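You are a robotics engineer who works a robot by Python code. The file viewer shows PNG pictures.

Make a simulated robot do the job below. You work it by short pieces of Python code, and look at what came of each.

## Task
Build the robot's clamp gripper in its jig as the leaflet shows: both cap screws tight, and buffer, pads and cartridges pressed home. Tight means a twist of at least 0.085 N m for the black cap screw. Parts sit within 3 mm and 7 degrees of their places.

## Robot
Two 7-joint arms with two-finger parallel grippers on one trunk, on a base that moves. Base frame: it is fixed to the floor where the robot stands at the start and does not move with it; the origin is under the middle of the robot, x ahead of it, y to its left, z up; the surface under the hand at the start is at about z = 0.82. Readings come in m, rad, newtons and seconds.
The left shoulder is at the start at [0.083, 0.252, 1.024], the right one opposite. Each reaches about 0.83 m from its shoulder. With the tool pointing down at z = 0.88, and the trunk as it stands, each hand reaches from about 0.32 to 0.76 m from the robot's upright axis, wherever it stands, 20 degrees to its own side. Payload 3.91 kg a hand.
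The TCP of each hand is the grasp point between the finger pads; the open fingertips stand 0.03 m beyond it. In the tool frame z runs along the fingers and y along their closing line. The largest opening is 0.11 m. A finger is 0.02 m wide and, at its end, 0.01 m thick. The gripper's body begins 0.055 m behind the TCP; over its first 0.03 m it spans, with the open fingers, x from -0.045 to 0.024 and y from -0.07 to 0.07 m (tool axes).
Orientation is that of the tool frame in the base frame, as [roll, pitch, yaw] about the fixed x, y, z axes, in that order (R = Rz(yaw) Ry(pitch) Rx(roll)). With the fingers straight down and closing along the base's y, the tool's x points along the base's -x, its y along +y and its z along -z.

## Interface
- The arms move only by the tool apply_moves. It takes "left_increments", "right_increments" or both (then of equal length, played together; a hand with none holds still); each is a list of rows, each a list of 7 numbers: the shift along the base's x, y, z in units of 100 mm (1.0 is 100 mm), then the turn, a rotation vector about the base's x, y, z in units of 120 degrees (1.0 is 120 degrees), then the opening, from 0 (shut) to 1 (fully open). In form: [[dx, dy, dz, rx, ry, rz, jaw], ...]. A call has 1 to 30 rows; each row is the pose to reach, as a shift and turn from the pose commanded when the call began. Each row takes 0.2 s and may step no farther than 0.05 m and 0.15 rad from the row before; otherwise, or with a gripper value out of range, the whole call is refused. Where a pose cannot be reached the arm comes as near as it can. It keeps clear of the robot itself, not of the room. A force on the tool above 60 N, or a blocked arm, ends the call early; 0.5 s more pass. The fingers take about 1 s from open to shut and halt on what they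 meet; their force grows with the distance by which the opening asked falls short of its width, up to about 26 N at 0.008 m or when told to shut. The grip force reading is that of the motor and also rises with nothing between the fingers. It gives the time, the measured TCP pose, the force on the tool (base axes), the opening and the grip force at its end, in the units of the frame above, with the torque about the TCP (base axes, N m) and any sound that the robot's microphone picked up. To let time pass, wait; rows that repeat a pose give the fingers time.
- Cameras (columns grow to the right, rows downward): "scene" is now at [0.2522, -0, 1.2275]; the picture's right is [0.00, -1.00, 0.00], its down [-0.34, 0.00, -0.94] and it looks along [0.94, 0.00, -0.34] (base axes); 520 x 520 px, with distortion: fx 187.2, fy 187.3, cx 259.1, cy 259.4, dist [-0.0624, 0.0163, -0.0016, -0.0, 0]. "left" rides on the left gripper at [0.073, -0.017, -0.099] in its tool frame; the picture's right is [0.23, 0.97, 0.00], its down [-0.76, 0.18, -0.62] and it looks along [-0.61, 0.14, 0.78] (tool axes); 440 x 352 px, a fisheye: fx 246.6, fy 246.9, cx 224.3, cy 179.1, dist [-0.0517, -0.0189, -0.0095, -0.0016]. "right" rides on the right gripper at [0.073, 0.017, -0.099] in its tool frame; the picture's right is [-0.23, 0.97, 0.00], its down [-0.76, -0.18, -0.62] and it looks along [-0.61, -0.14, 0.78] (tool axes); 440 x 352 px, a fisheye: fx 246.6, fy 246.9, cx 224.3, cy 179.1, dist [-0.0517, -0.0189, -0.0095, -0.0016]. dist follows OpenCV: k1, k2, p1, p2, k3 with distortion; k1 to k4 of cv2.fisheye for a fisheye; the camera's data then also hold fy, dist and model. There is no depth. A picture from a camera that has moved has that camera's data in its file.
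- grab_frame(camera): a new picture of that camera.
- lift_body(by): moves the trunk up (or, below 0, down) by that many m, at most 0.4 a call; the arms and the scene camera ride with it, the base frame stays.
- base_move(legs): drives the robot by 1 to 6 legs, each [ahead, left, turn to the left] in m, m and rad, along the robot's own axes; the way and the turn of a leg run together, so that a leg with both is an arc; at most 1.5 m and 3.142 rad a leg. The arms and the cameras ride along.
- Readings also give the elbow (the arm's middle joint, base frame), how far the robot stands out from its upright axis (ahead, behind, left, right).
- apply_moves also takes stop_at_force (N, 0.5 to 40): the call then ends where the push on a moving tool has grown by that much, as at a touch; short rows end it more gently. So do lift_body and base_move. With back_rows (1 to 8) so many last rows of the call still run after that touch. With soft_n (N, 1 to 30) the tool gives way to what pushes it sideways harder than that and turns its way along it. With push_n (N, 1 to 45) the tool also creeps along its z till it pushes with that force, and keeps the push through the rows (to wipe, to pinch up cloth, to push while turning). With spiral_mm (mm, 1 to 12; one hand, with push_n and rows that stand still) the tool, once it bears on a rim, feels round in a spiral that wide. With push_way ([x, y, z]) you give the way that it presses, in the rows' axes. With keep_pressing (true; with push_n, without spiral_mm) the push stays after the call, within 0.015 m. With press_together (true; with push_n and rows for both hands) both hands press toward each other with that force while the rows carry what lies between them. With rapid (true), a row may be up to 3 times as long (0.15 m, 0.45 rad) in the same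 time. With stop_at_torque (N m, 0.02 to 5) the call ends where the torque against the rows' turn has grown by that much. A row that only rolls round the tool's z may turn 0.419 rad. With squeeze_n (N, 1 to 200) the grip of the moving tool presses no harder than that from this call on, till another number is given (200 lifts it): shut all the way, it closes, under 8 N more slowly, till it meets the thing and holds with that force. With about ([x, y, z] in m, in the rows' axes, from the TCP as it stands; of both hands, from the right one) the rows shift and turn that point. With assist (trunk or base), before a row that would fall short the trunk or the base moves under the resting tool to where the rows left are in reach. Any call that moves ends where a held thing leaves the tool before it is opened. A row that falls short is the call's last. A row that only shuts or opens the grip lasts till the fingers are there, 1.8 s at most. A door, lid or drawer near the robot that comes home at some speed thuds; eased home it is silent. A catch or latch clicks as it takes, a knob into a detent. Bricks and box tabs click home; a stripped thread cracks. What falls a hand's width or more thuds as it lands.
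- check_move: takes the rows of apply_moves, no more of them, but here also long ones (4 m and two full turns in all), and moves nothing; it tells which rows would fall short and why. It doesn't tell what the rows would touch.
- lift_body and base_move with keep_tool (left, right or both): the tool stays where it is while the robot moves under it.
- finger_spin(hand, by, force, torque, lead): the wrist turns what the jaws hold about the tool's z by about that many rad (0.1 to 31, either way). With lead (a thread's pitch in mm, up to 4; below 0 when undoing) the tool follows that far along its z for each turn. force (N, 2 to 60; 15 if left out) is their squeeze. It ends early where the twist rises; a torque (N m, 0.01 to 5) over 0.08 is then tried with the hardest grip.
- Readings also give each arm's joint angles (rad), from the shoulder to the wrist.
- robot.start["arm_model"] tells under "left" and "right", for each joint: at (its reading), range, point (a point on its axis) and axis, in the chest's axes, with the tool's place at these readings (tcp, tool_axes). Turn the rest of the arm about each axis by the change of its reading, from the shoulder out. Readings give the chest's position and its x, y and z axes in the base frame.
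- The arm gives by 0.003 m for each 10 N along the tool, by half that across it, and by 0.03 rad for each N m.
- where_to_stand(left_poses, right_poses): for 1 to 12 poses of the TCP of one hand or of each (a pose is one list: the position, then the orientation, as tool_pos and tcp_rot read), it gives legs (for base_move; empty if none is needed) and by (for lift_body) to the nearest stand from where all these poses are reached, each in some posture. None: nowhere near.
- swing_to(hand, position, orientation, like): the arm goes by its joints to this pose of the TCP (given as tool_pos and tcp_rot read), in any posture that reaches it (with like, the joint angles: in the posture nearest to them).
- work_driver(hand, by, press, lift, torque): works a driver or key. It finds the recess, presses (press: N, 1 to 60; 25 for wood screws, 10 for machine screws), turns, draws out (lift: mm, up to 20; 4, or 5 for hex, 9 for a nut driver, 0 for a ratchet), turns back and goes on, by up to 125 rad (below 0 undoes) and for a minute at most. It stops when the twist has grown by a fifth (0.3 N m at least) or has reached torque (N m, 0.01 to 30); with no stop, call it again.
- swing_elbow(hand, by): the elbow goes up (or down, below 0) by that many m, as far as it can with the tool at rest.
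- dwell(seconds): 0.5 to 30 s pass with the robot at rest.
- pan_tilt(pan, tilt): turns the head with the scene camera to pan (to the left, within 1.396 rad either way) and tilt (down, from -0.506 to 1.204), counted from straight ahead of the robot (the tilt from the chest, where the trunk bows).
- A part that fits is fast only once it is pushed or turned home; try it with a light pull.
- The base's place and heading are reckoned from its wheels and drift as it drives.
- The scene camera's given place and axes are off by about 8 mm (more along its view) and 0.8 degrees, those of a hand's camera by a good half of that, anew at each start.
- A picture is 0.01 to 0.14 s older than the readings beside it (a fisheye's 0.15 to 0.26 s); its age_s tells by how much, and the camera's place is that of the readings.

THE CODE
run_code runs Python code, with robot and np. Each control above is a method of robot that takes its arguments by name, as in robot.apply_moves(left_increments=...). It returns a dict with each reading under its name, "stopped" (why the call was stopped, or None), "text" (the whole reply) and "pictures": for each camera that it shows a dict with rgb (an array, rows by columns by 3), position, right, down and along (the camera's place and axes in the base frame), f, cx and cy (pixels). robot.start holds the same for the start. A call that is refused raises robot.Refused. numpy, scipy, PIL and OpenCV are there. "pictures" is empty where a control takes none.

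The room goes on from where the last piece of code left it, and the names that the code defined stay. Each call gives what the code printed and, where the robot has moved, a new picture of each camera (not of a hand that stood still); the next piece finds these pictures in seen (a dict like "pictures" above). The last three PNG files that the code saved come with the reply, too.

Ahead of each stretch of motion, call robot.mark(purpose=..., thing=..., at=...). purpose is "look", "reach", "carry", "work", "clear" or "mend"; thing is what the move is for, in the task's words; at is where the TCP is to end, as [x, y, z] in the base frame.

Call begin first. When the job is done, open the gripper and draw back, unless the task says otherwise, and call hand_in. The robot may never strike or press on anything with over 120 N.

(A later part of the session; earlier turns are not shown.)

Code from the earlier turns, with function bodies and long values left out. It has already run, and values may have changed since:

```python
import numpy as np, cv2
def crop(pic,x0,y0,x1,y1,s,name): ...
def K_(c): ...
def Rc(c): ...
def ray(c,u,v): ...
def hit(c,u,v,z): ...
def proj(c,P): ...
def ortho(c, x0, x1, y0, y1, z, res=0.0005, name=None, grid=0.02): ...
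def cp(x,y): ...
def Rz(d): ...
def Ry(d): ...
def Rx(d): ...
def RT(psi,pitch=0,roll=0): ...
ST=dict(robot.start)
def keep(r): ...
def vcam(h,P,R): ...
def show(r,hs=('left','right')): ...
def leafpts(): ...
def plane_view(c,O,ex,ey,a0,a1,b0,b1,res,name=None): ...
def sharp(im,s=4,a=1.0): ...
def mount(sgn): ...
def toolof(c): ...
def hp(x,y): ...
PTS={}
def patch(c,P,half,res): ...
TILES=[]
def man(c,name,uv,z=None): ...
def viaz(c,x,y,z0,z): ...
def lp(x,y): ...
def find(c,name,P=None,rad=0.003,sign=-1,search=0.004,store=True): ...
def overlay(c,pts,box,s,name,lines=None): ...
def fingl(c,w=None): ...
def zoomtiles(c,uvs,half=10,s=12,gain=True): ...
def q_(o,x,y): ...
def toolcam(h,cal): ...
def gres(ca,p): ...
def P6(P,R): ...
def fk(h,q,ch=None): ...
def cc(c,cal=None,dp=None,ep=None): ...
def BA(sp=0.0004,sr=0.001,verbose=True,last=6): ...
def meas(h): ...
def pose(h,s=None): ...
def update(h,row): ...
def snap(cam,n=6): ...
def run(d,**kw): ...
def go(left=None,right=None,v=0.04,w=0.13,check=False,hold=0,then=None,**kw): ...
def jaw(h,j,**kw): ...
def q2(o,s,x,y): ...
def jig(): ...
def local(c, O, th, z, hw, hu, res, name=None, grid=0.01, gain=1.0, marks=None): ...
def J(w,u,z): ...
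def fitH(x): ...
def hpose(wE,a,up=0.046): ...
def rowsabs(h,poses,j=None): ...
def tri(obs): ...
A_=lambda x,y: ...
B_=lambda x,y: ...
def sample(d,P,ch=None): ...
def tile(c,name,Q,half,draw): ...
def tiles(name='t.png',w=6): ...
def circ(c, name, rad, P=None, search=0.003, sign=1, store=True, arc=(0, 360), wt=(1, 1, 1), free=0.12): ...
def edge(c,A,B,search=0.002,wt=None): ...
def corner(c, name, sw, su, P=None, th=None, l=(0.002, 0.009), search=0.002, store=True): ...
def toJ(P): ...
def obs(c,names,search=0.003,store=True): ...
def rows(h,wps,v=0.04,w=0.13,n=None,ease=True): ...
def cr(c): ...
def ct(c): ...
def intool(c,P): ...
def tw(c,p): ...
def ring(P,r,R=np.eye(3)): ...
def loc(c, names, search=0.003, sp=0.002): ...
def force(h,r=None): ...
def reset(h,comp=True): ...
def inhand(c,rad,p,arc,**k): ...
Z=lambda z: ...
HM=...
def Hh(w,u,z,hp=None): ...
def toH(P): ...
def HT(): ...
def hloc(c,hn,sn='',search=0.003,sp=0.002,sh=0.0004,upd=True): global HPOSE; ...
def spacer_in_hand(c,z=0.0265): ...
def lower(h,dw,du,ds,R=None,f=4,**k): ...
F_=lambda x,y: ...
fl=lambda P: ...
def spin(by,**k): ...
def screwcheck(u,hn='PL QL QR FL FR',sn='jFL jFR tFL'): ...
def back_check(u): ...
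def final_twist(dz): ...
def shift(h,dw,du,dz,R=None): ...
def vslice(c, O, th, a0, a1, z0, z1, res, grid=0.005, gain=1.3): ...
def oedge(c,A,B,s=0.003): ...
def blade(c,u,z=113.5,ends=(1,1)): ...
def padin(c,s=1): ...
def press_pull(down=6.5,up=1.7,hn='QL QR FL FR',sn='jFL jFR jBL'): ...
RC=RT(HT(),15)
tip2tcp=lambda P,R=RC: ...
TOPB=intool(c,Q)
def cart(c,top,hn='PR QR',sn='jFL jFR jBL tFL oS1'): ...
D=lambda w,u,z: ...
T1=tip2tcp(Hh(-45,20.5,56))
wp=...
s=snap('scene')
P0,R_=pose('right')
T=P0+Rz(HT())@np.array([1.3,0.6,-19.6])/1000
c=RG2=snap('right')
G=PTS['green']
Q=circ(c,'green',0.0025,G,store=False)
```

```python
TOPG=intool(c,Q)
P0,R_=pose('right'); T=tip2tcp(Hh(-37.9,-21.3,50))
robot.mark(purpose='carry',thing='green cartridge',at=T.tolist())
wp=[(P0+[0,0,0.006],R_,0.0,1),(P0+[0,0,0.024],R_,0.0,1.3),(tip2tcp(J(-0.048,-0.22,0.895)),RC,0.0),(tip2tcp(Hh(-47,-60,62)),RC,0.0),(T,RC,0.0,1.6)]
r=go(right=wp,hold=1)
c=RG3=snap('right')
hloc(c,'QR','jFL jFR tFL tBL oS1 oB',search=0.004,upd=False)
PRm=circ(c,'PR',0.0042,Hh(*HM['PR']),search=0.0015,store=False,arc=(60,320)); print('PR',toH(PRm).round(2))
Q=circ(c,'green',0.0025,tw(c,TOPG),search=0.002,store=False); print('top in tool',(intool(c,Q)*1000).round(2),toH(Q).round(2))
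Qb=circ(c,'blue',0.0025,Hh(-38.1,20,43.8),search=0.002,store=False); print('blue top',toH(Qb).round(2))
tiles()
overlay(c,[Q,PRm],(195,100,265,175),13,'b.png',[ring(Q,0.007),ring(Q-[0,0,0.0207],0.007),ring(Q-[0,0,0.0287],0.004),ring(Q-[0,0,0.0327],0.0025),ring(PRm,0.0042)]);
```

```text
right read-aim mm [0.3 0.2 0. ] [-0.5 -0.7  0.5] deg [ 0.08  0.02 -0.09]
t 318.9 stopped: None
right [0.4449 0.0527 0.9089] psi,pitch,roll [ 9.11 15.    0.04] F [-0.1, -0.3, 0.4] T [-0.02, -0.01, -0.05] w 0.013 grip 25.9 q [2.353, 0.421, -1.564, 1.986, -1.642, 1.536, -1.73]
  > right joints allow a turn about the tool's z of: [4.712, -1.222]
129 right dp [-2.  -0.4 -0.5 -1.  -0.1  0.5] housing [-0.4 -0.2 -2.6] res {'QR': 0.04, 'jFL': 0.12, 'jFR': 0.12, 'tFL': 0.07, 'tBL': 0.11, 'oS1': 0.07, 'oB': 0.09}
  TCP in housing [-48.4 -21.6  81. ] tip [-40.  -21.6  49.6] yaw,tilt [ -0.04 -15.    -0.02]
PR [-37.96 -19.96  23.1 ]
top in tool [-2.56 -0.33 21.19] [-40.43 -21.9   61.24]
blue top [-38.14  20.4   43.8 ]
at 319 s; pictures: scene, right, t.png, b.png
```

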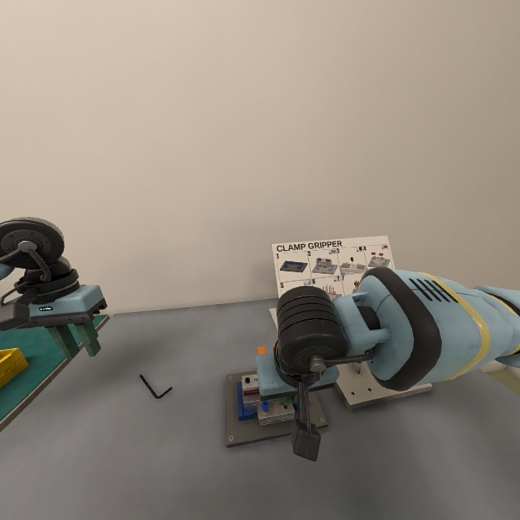

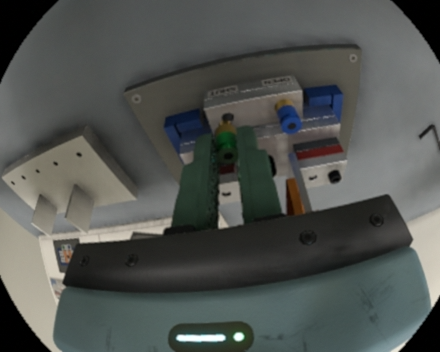

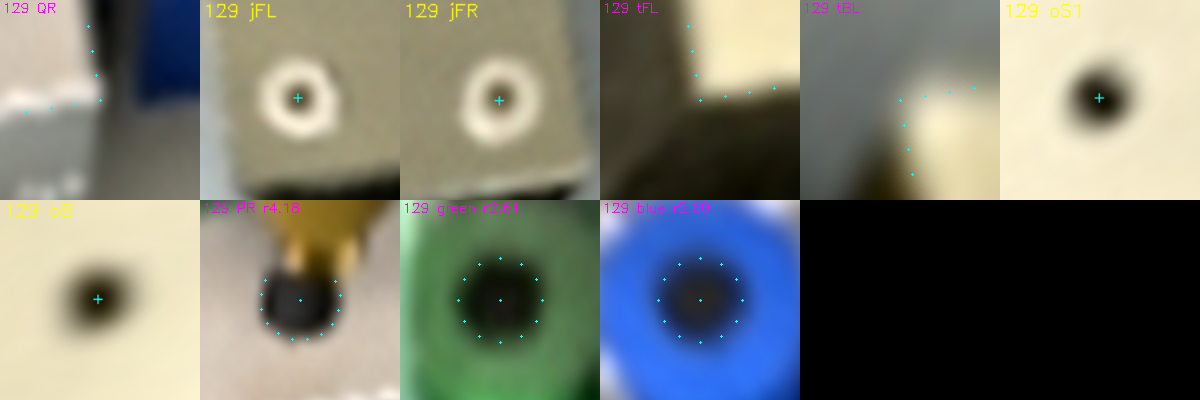

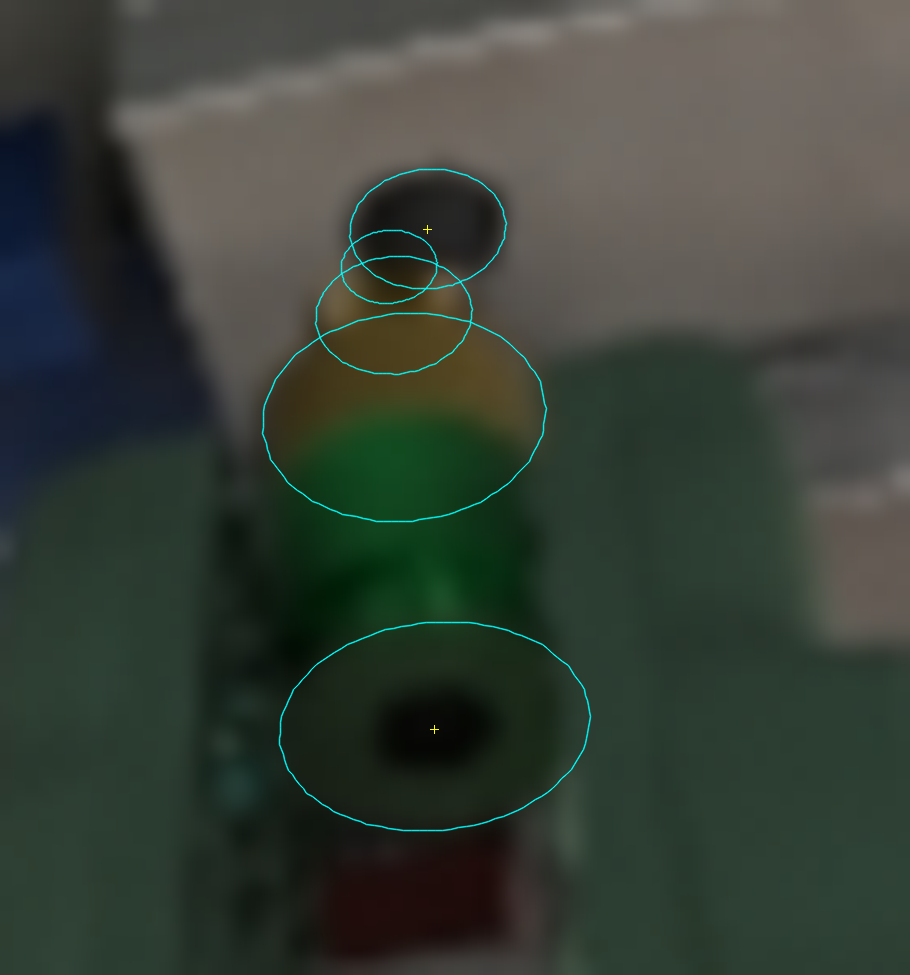

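```python
r=shift('right',2.3,2.0,-2.5)
c=RG4=snap('right'); cart(c,TOPG,'QR','jFL jFR tFL tBL oS1 oB')
```

```text
right read-aim mm [-0.6  1.   1. ] [-0.2  0.3  1.1] deg [ 0.07  0.06 -0.  ]
t 319.6 stopped: None
right [0.4467 0.0552 0.9067] psi,pitch,roll [ 9.1  14.98  0.06] F [0.3, -0.2, -0.6] T [0.0, -0.03, 0.0] w 0.0129 grip 26.5 q [2.349, 0.412, -1.566, 1.974, -1.646, 1.534, -1.733]
  > right joints allow a turn about the tool's z of: [4.712, -1.222]
130 right dp [-2.3 -0.2  1.1 -0.5 -0.5  0.5] housing [-0.4 -0.3 -1.4] res {'QR': 0.05, 'jFL': 0.06, 'jFR': 0.08, 'tFL': 0.14, 'tBL': 0.29, 'oS1': 0.04, 'oB': 0.08}
  TCP in housing [-46.5 -19.   80.5] tip [-38.  -19.   49.1] yaw,tilt [ -0.06 -15.     0.03]
top in tool [-2.55 -0.31 21.19] in housing [-38.52 -19.34  60.68]
at 320 s; pictures: scene, b.png
```

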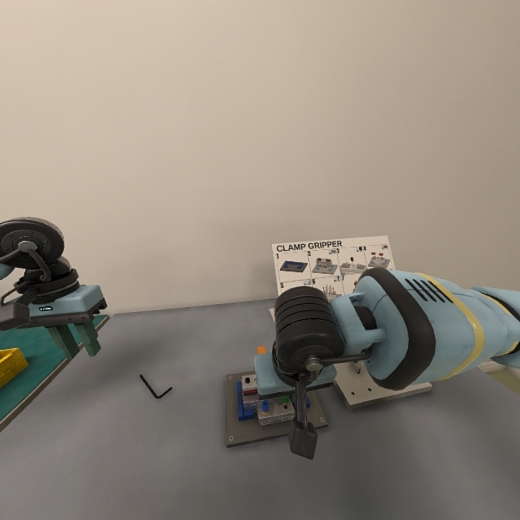

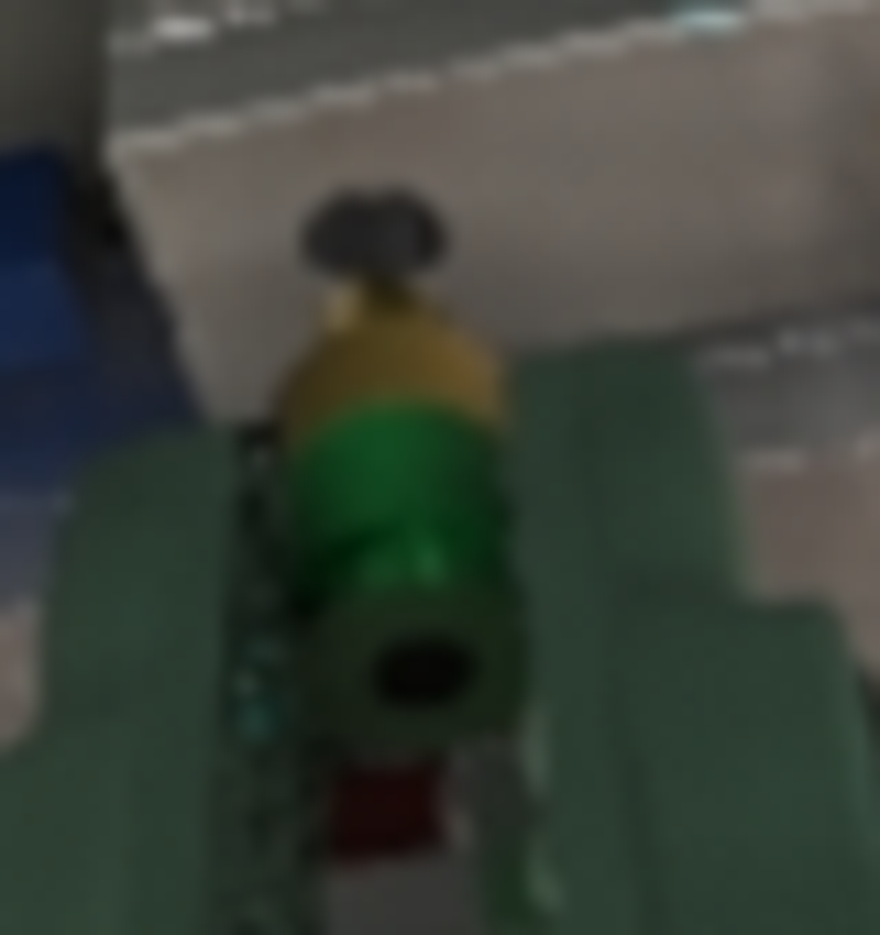

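```python
robot.mark(purpose='work',thing='green cartridge',at=tip2tcp(Hh(-37.4,-19.5,31.5)).tolist())
r=lower('right',0.5,-0.45,[1,3.5,6,8.5,11,12.5],None,f=6)
c=snap('right'); cart(c,TOPG,'QR','jFL jFR tFL tBL oS1 oB')
```

```text
t 321.6 stopped: stopped in row 6 (right hand): the force on the tool changed by as much as was asked; the commanded pose now lies on the row's line, as far along as the tool got
right [0.4465 0.0548 0.8973] psi,pitch,roll [ 9.15 14.97  0.02] F [-0.2, 0.0, 0.2] T [-0.01, -0.04, 0.03] w 0.0129 grip 26.1 q [2.33, 0.414, -1.578, 1.977, -1.67, 1.522, -1.73]
  > right joints allow a turn about the tool's z of: [4.712, -1.222]
  > stopped in row 6 (right hand): the force on the tool changed by as much as was asked; the commanded pose now lies on the row's line, as far along as the tool got
  went down 9.5
131 right dp [-0.3  0.6 -0.6 -0.1 -0.5  0.8] housing [ 0.6 -0.1  1.1] res {'QR': 0.17, 'jFL': 0.15, 'jFR': 0.07, 'tFL': 0.05, 'tBL': 0.26, 'oS1': 0.13, 'oB': 0.15}
  TCP in housing [-44.7 -18.9  69.3] tip [-36.2 -18.9  37.9] yaw,tilt [ -0.   -15.     0.01]
top in tool [-2.83 -0.32 21.26] in housing [-36.42 -19.25  49.53]
at 322 s; pictures: scene, right, b.png
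```

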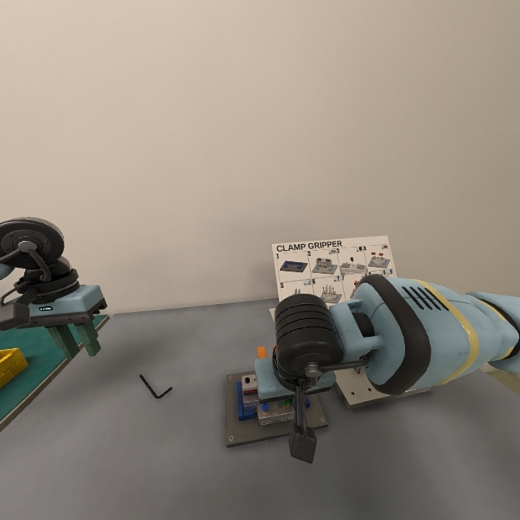

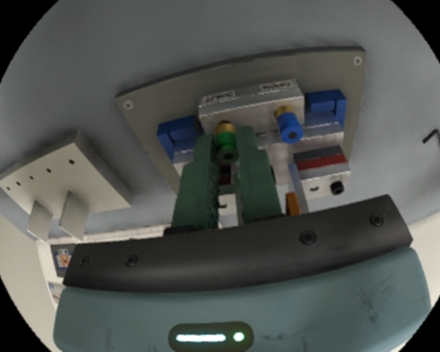

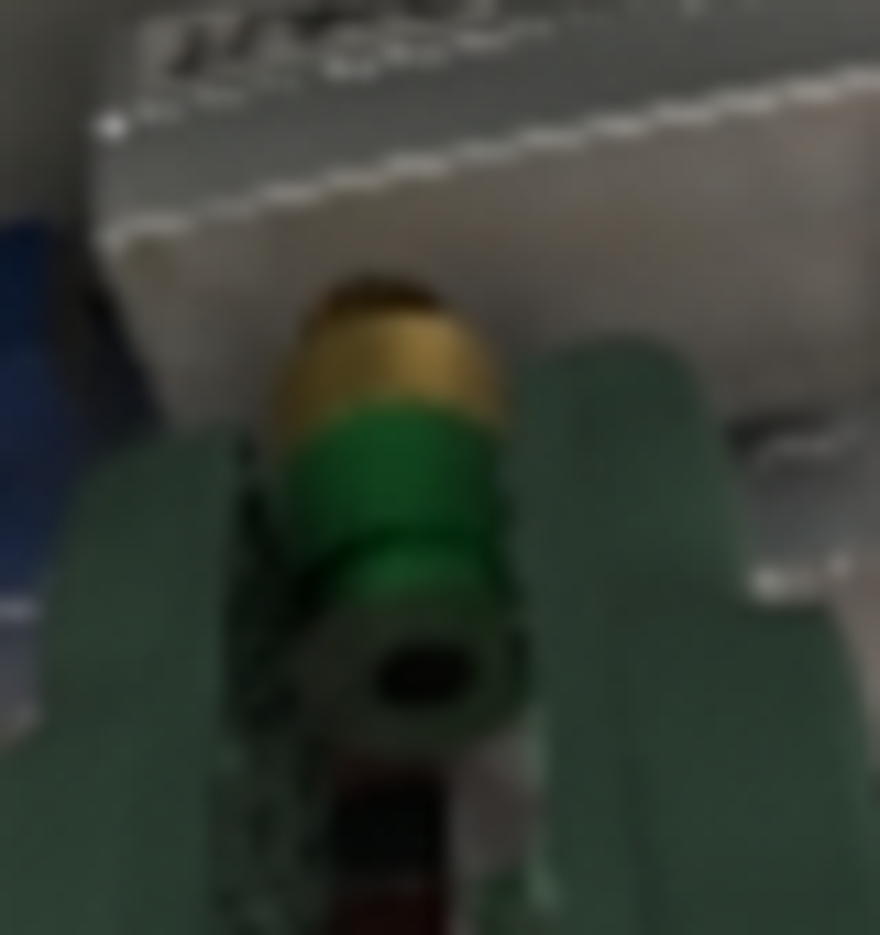

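```python
P0,R_=pose('right')
r=run({'right':rowsabs('right',[(D(-0.4,-0.3,-3),None),(D(-0.4,-0.4,-6),None),(D(-0.3,-0.5,-9),None),(D(-0.1,-0.5,-12),None),(D(-0.1,-0.5,-13.5),None),(D(-0.1,-0.5,-13.5),None)])})
c=snap('right'); cart(c,TOPG,'QR','jFL jFR tFL tBL oS1 oB')
```

```text
right read-aim mm [-0.   0.5  7.2] [ 0.7 -0.8  8. ] deg [ 0.16 -0.52  0.04]
t 322.9 stopped: None
right [0.4465 0.0542 0.8838] psi,pitch,roll [ 9.15 14.97  0.02] F [-1.0, -1.2, 13.1] T [-0.07, -0.08, 0.02] w 0.0129 grip 26.1 q [2.32, 0.415, -1.587, 1.986, -1.695, 1.513, -1.721]
  > right joints allow a turn about the tool's z of: [4.887, -1.222]
  > heard: snap
132 right dp [-1.2  1.1 -0.8 -0.8 -1.1 -0.9] housing [ 0.5 -0.1  2.2] res {'QR': 0.16, 'jFL': 0.22, 'jFR': 0.22, 'tFL': 0.06, 'tBL': 0.23, 'oS1': 0.02, 'oB': 0.14}
  TCP in housing [-45.3 -19.2  63.3] tip [-36.5 -19.2  32. ] yaw,tilt [ -0.06 -15.57   0.04]
top in tool [-2.8  -0.37 21.26] in housing [-36.86 -19.53  43.61]
at 323 s; pictures: scene, right, b.png
```

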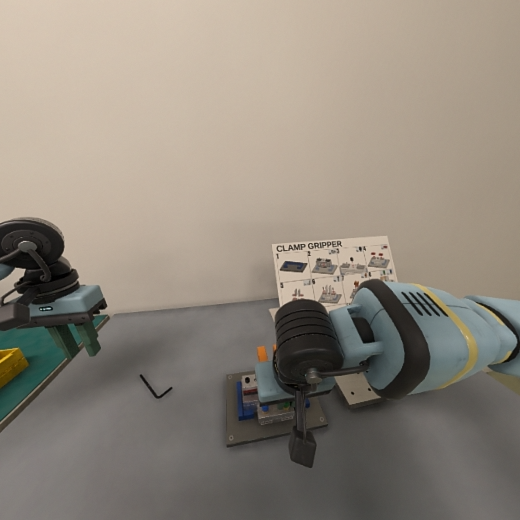

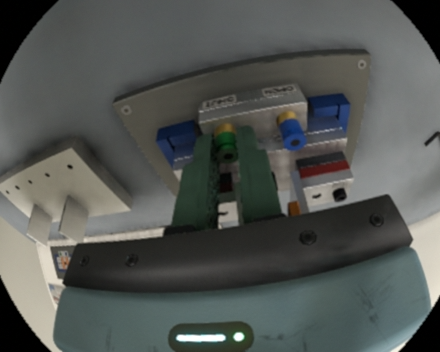

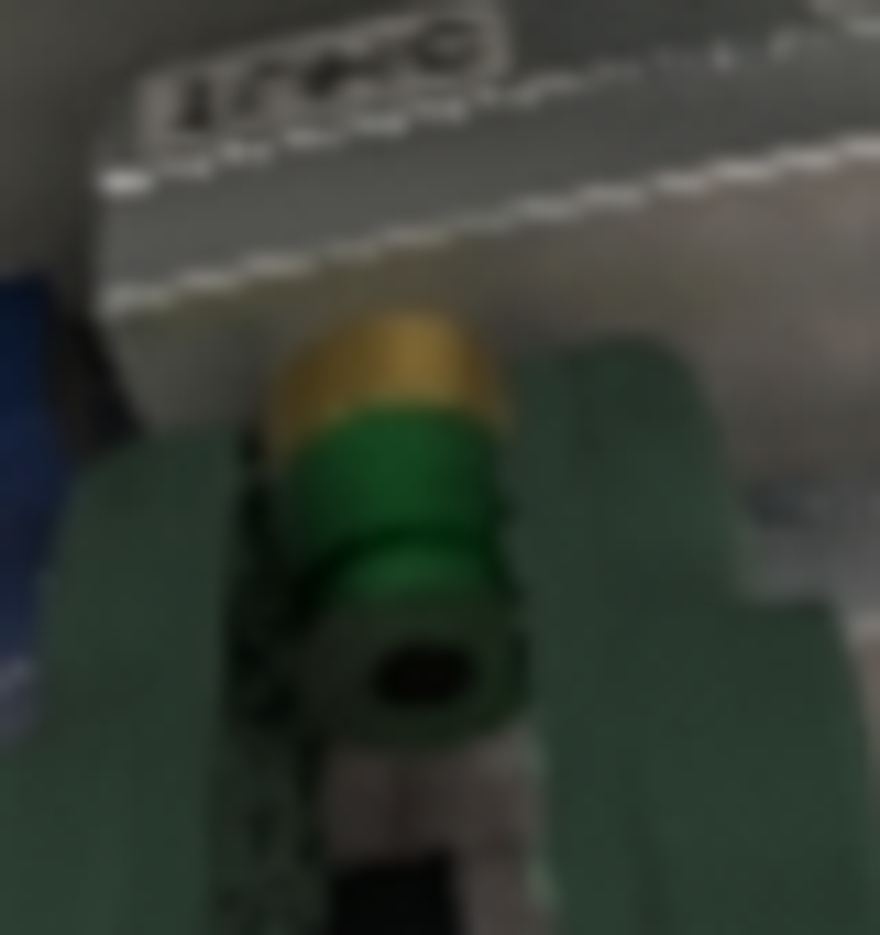

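```python
r=run({'right':rowsabs('right',[(D(-0.3,-0.6,-8),None)]+[(D(-0.3,-0.6,-4.2),None)]*3)})
c=snap('right'); cart(c,TOPG,'QR','jFL jFR tFL tBL oS1 oB')
crop(c,280,135,365,220,11,'a.png')
```

```text
right read-aim mm [ 0.8  0.2 -1.6] [ 1.1 -0.7 -1.2] deg [ 0.05 -0.1  -0.05]
t 323.8 stopped: None
right [0.4463 0.0541 0.8931] psi,pitch,roll [ 9.15 14.97  0.02] F [2.0, 0.2, -5.1] T [0.0, -0.02, 0.0] w 0.0129 grip 26.0 q [2.32, 0.415, -1.583, 1.986, -1.686, 1.517, -1.724]
  > left_mean force: [0.1, -0.3, 0.21]
  > right_mean force: [1.83, 0.37, -4.4]
  > right joints allow a turn about the tool's z of: [4.712, -1.222]
133 right dp [-1.3  1.2 -1.1 -1.  -0.6  0.7] housing [ 0.5 -0.1  2.2] res {'QR': 0.16, 'jFL': 0.05, 'jFR': 0.14, 'tFL': 0.09, 'tBL': 0.21, 'oS1': 0.03, 'oB': 0.11}
  TCP in housing [-44.9 -19.2  63.3] tip [-36.5 -19.2  31.9] yaw,tilt [ -0.05 -15.11  -0.01]
top in tool [-2.77 -0.37 21.25] in housing [-36.72 -19.59  43.48]
at 324 s; pictures: scene, b.png, a.png
```

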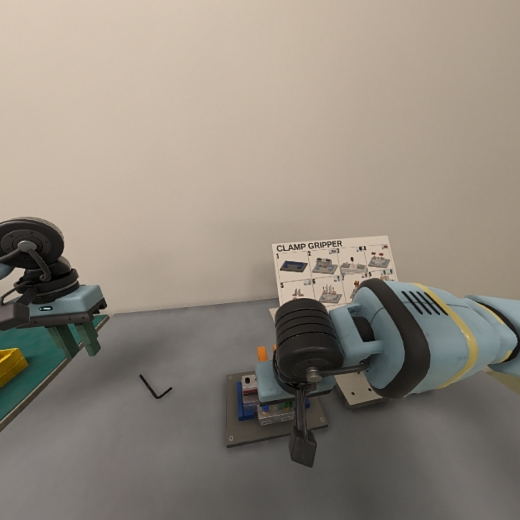

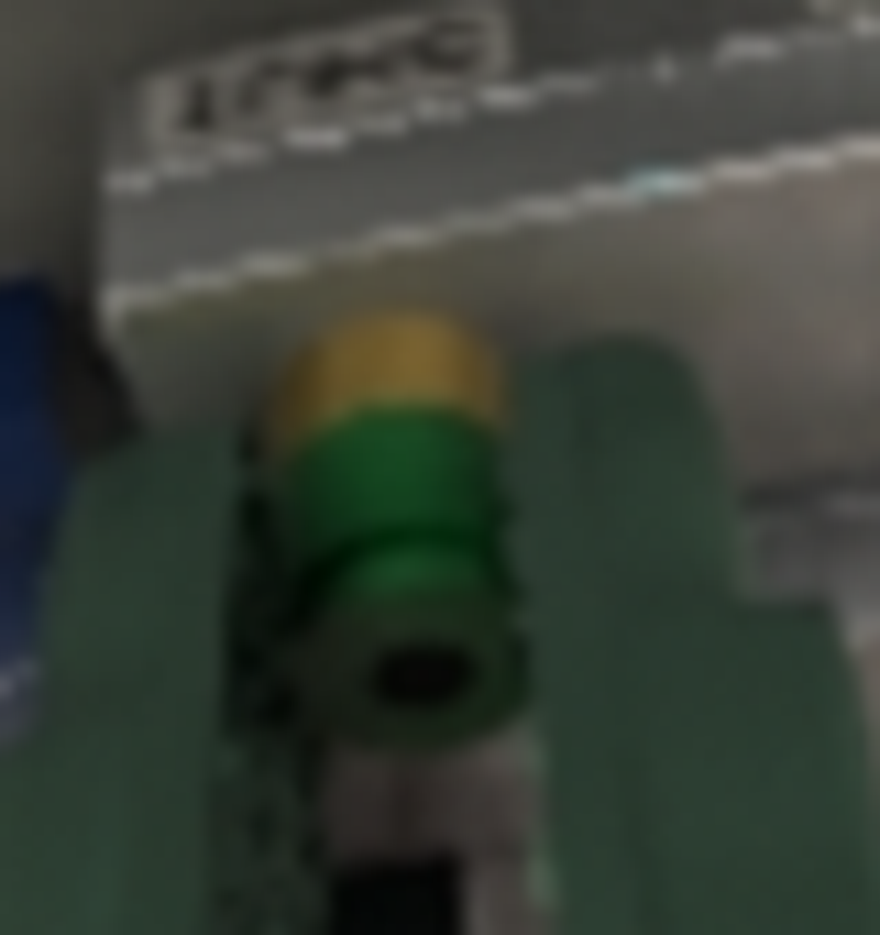

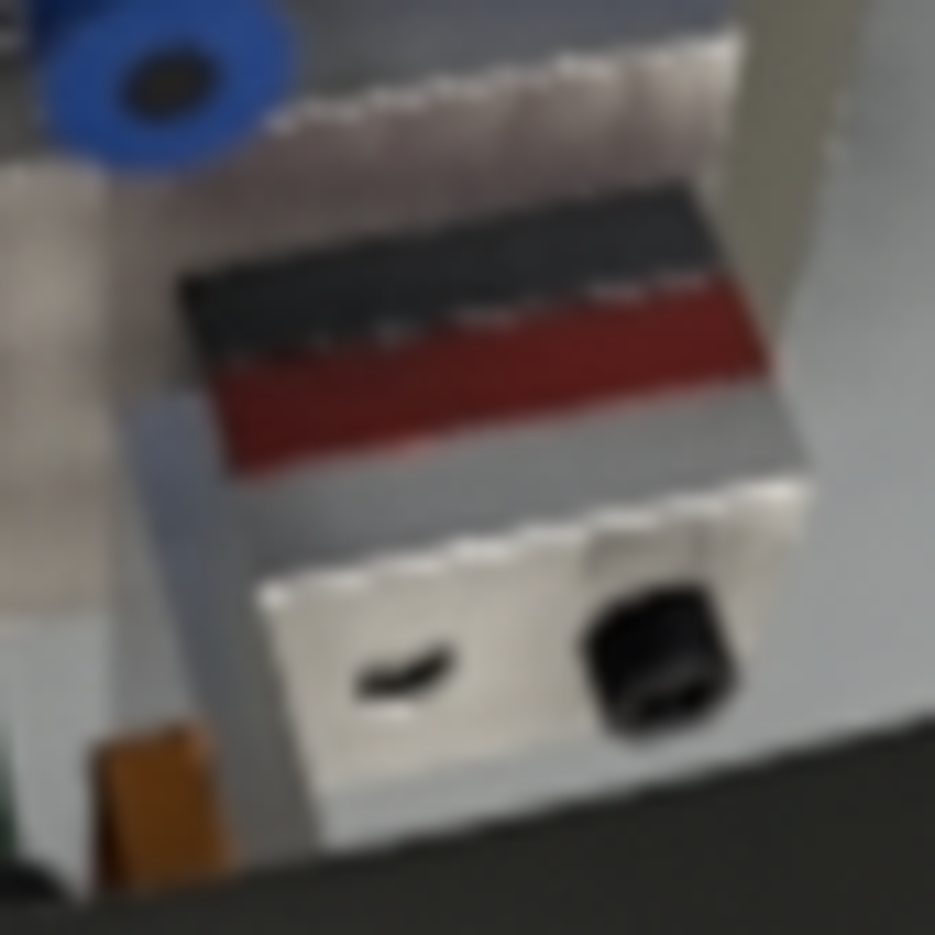

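```python
T=tip2tcp(Hh(-65,-150,140))
robot.mark(purpose='clear',thing='green cartridge',at=T.tolist())
r=run({'right':[[0,0,-0.02,0,0,0,0.0],[0,0,-0.02,0,0,0,0.22]]})
assert ST['right_gripper_width']>0.02
r=go(right=[(tip2tcp(Hh(-45,-19.3,58)),RC,0.22,2),(tip2tcp(Hh(-60,-50,100)),RC,0.45),(T,RC,0.8)],hold=1)
c=RE=snap('right'); s=SE=snap('scene'); crop(s,220,335,335,450,8,'c.png'); crop(c,0,0,440,352,2.5,'a.png'); crop(s,265,230,415,350,7,'b.png')
```

```text
right read-aim mm [0.8 0.2 0.9] [ 1.5 -0.4  0.8] deg [ 0.07 -0.12 -0.04]
t 324.5 stopped: None
right [0.4468 0.0541 0.8915] psi,pitch,roll [ 9.12 15.04  0.05] F [0.2, -0.2, 0.1] T [-0.03, -0.01, 0.01] w 0.0238 grip 0.2 q [2.32, 0.415, -1.583, 1.984, -1.686, 1.517, -1.724]
  > right joints allow a turn about the tool's z of: [4.887, -1.222]
   right read-aim mm [-1.3  0.8 -2.6] [ 1.1  0.2 -1.9] deg [ 0.06 -0.04  0.12]
t 326.8 stopped: None
right [ 0.4387 -0.0783  0.9977] psi,pitch,roll [ 9.21 15.02  0.03] F [1.1, 0.3, -0.2] T [-0.01, 0.01, 0.0] w 0.0873 grip 0.0 q [2.468, 0.798, -1.419, 2.086, -1.447, 1.672, -1.998]
  > right joints allow a turn about the tool's z of: [5.061, -0.873]
at 327 s; pictures: scene, right, c.png, a.png, b.png
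```

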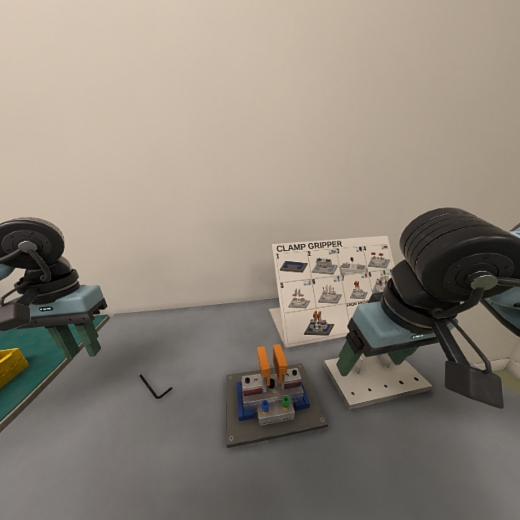

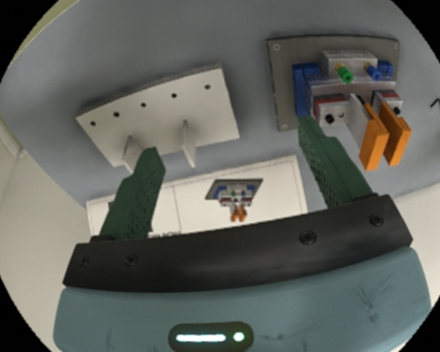

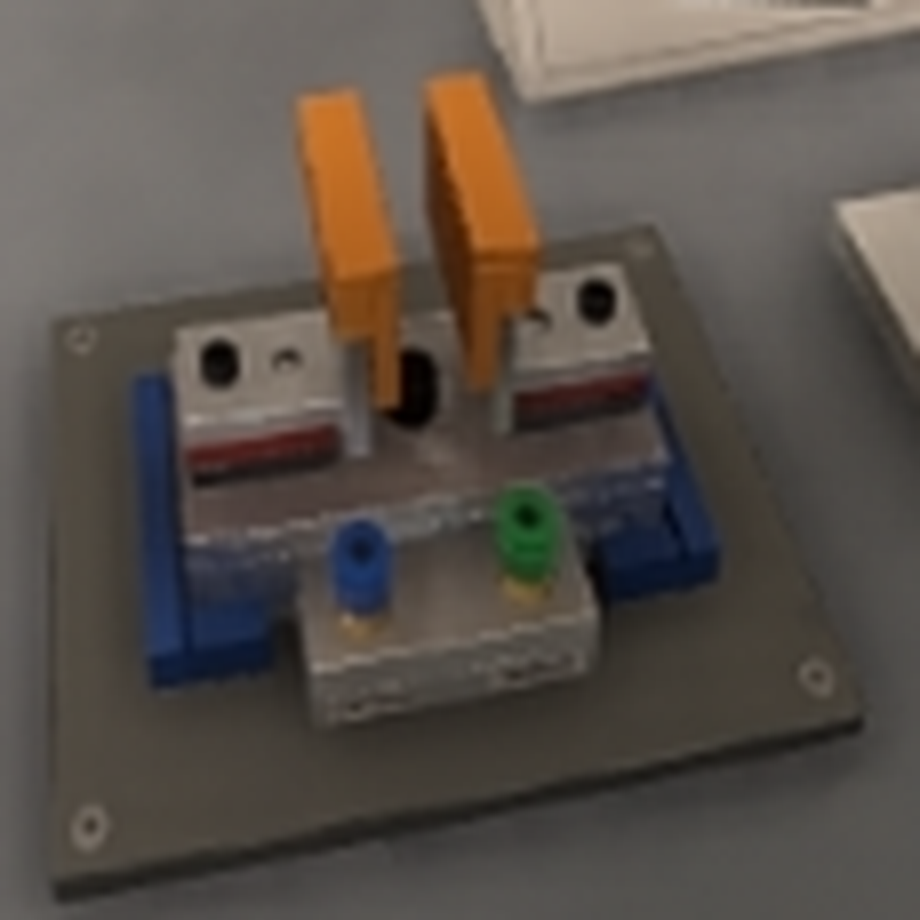

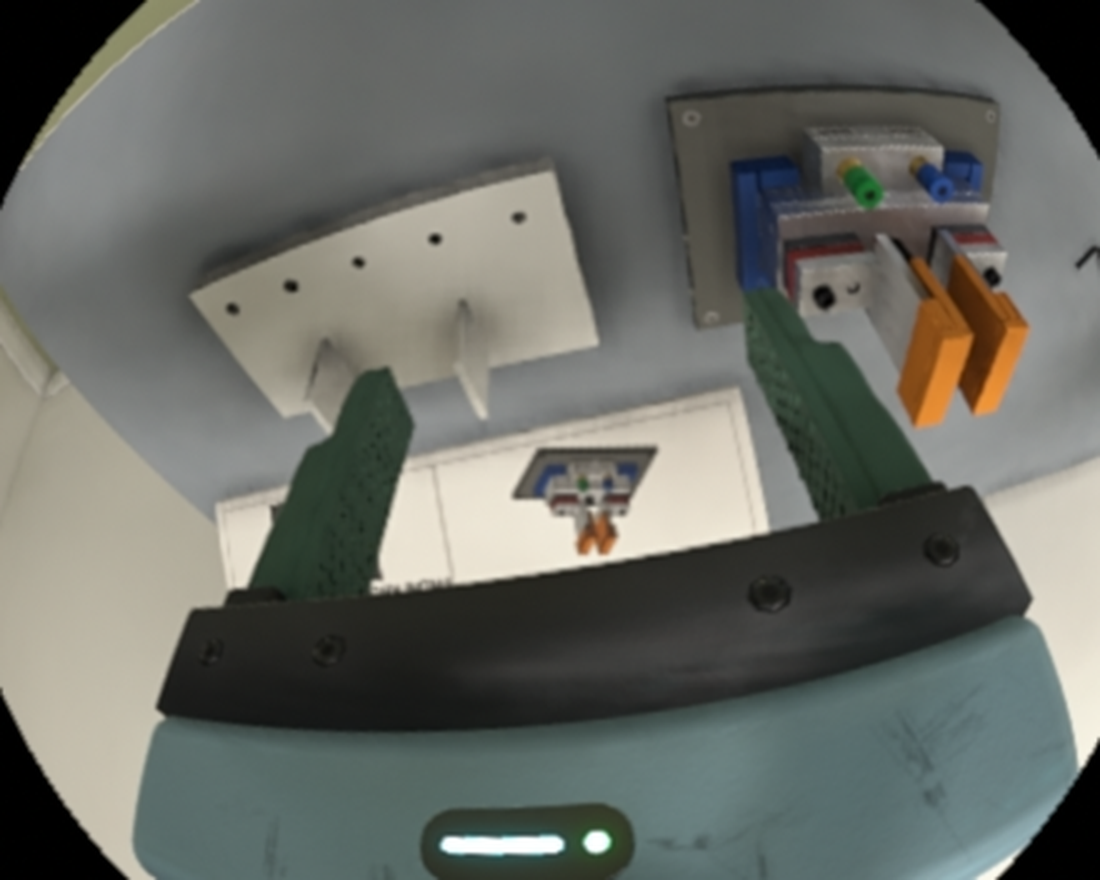

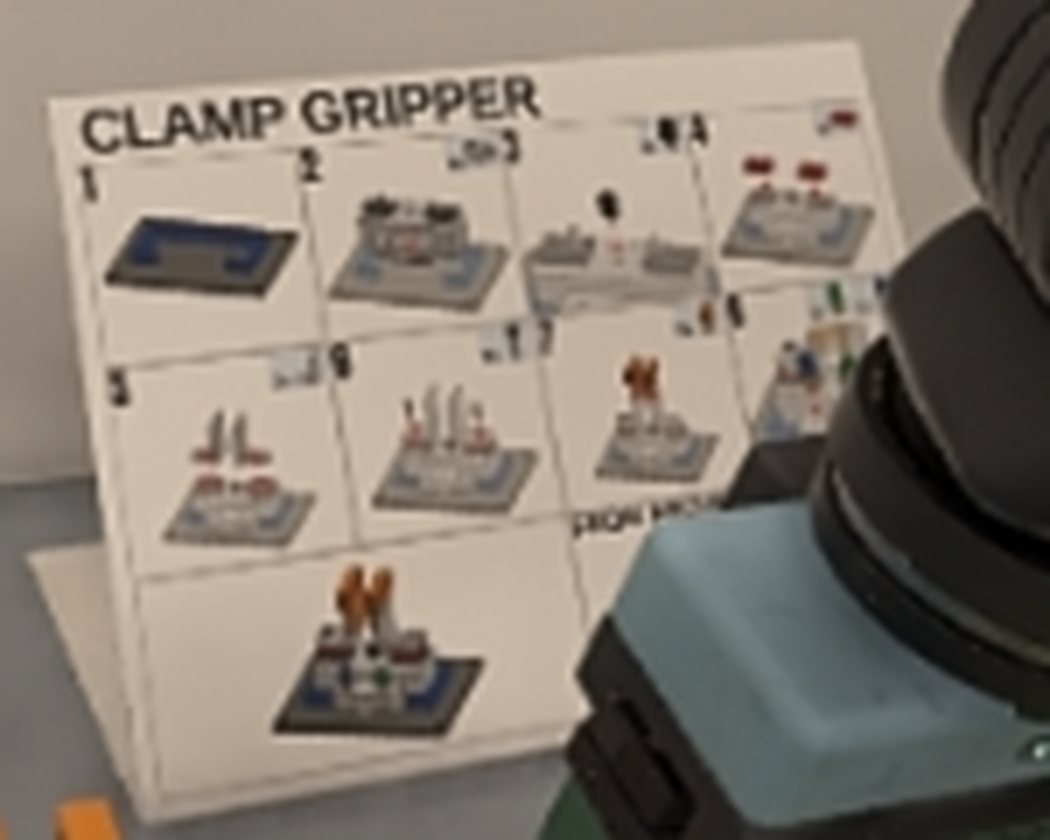

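```python
hloc(c,'QL QR FL FR','jFL jFR jBR tFL tFR tBL oS1 oB',search=0.004,sh=0.001)
for n,u in(('blue',20),('green',-20)):
    print(n,toH(circ(c,n,0.0025,Hh(-38.1,u,43.8),search=0.002,store=False)).round(2))
TILES.clear()
L=[ring(Hh(-38.1,u,z),0.007) for u in(20,-20) for z in(23.1,43.8)]+[ring(Hh(0,u,z),0.005) for u in(48,-48) for z in(58.3,64.3)]
L+=[[Hh(-26,a,119),Hh(26,a,119),Hh(26,b,119),Hh(-26,b,119),Hh(-26,a,119)] for a,b in((9.4,23.4),(-9.4,-23.4))]
L+=[[Hh(25.1,-60,36),Hh(-25.1,-60,36),Hh(-25.1,60,36)]]
overlay(c,[],(285,40,420,178),8,'a.png',L); crop(c,285,40,420,178,8,'b.png')
print(ST['left_gripper_width'],ST['right_gripper_width'])
```

```text
134 right dp [-0.9  0.8 -1.   0.8 -0.9  1.3] housing [-0.5 -0.2 -6.6] res {'QL': 0.1, 'QR': 0.04, 'FL': 0.04, 'FR': 0.08, 'jFL': 0.11, 'jFR': 0.17, 'jBR': 0.4, 'tFL': 0.5, 'tFR': 0.16, 'tBL': 0.13, 'oS1': 0.2, 'oB': 0.07}
  TCP in housing [ -73.  -149.1  169.4] tip [ -64.6 -149.   138. ] yaw,tilt [  0.38 -15.08   0.07]
blue [-37.61  20.56  43.8 ]
green [-36.56 -19.4   43.8 ]
0.0285 0.0873
at 327 s; pictures: a.png, b.png
```

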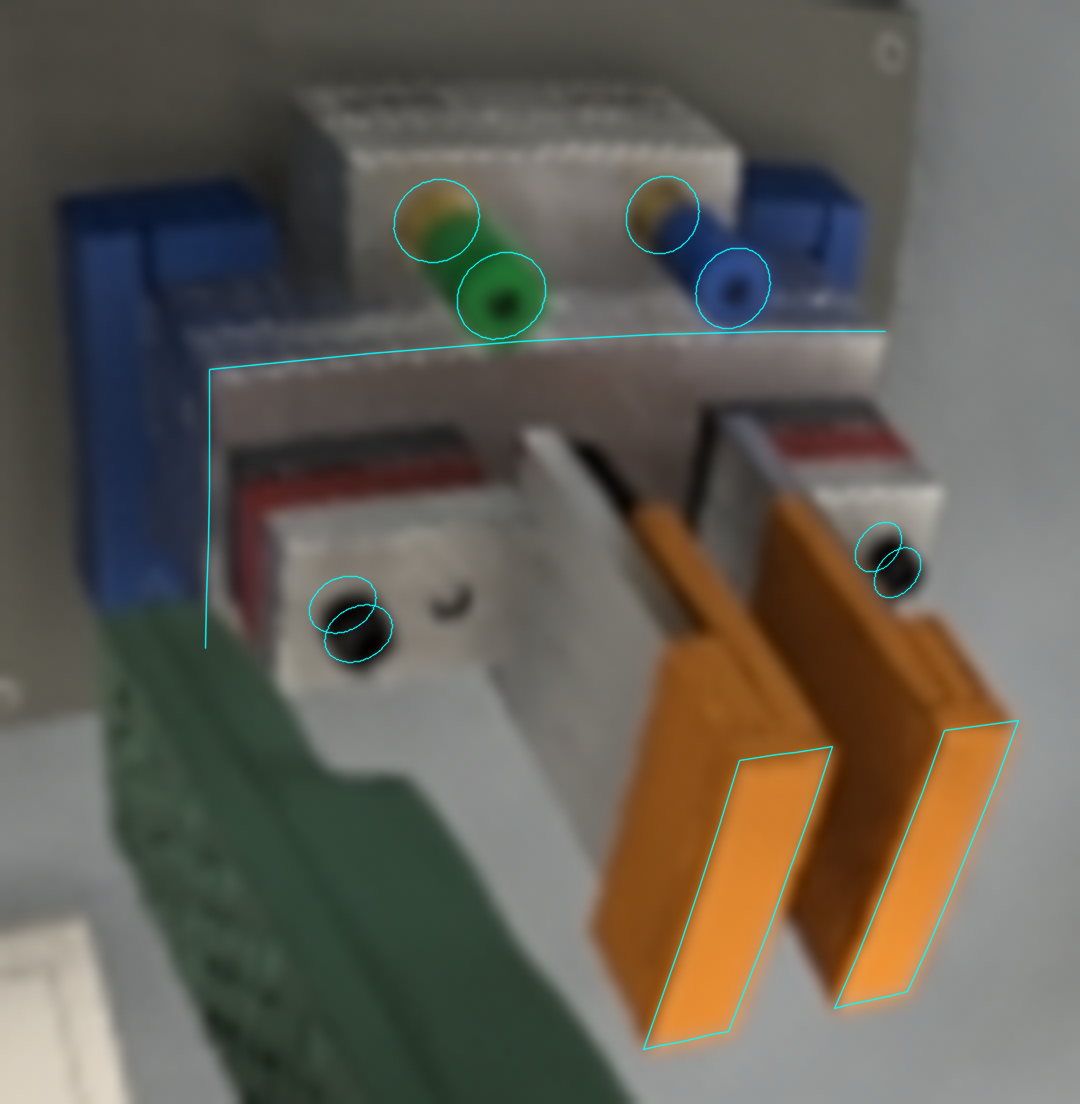

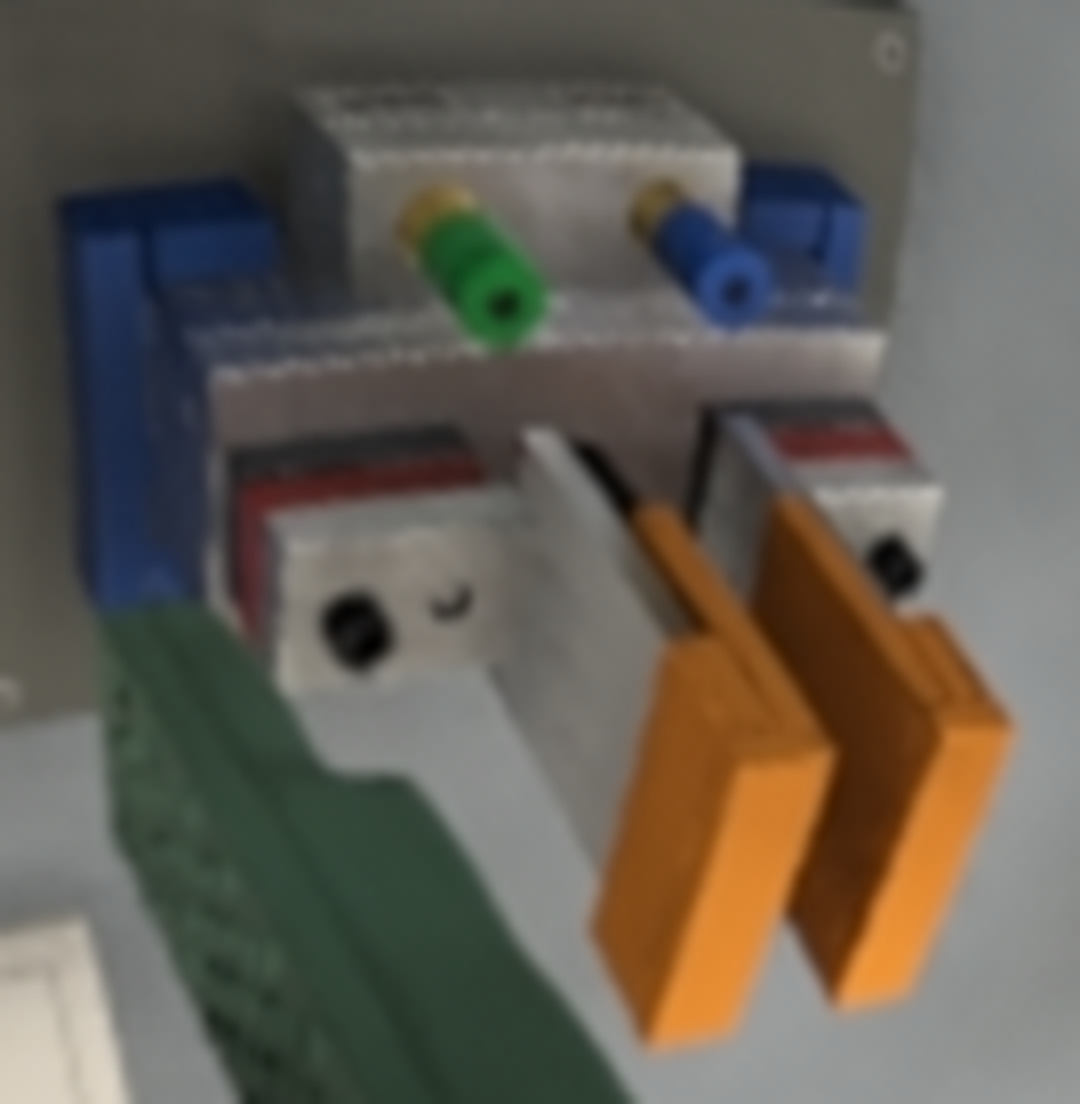

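```python
hloc(s,'QL QR','jFL jFR jBL jBR tFL tFR oS1 oB',search=0.005,sh=0.0002,sp=0.004,upd=False)
for n,u in(('blue',20),('green',-20)):
    ob=[]
    for k in (c,s):
        Q=circ(k,n,0.0025,Hh(-37.6,u,43.8),search=0.0025,store=False); print(n,k['cam'],toH(Q).round(2)); ob.append((k,proj(cc(k),Q)[0]))
    P,e=tri(ob); print(' ->',toH(P).round(2),e)
TILES.clear(); overlay(s,[],(250,390,300,430),20,'a.png',L[:4]);
```

```text
135 scene dp [ 0.1  0.6 -0.4  0.6  0.4 -0.2] housing [-0.5 -0.1 -6. ] res {'QL': 0.33, 'QR': 0.2, 'jFL': 0.0, 'jFR': 0.06, 'jBL': 0.19, 'jBR': 0.25, 'tFL': 0.07, 'tFR': 0.09, 'oS1': 0.16, 'oB': 0.02}
blue right [-37.62  20.55  43.8 ]
blue scene [-38.05  20.    43.8 ]
 -> [-38.21  20.04  44.39] [0.17, 0.17]
green right [-36.56 -19.39  43.8 ]
green scene [-36.95 -19.61  43.8 ]
 -> [-36.93 -19.59  44.07] [0.16, 0.16]
at 327 s; pictures: a.png
```

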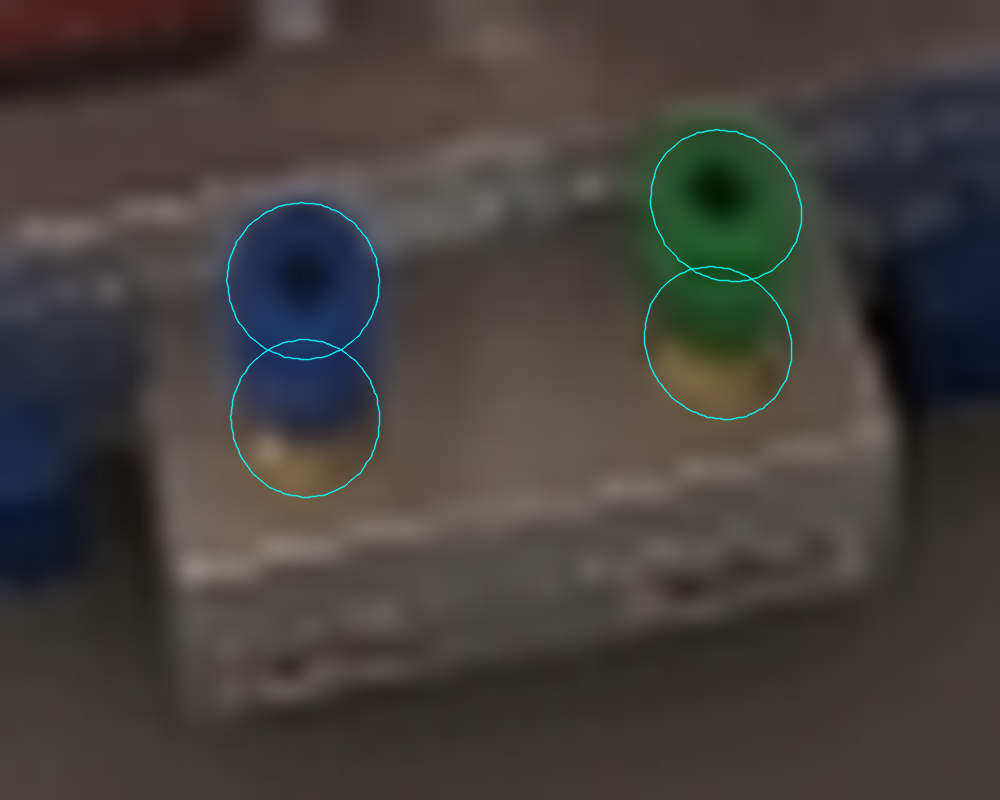

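Request:
hand_in()

```text
Handed in.
```

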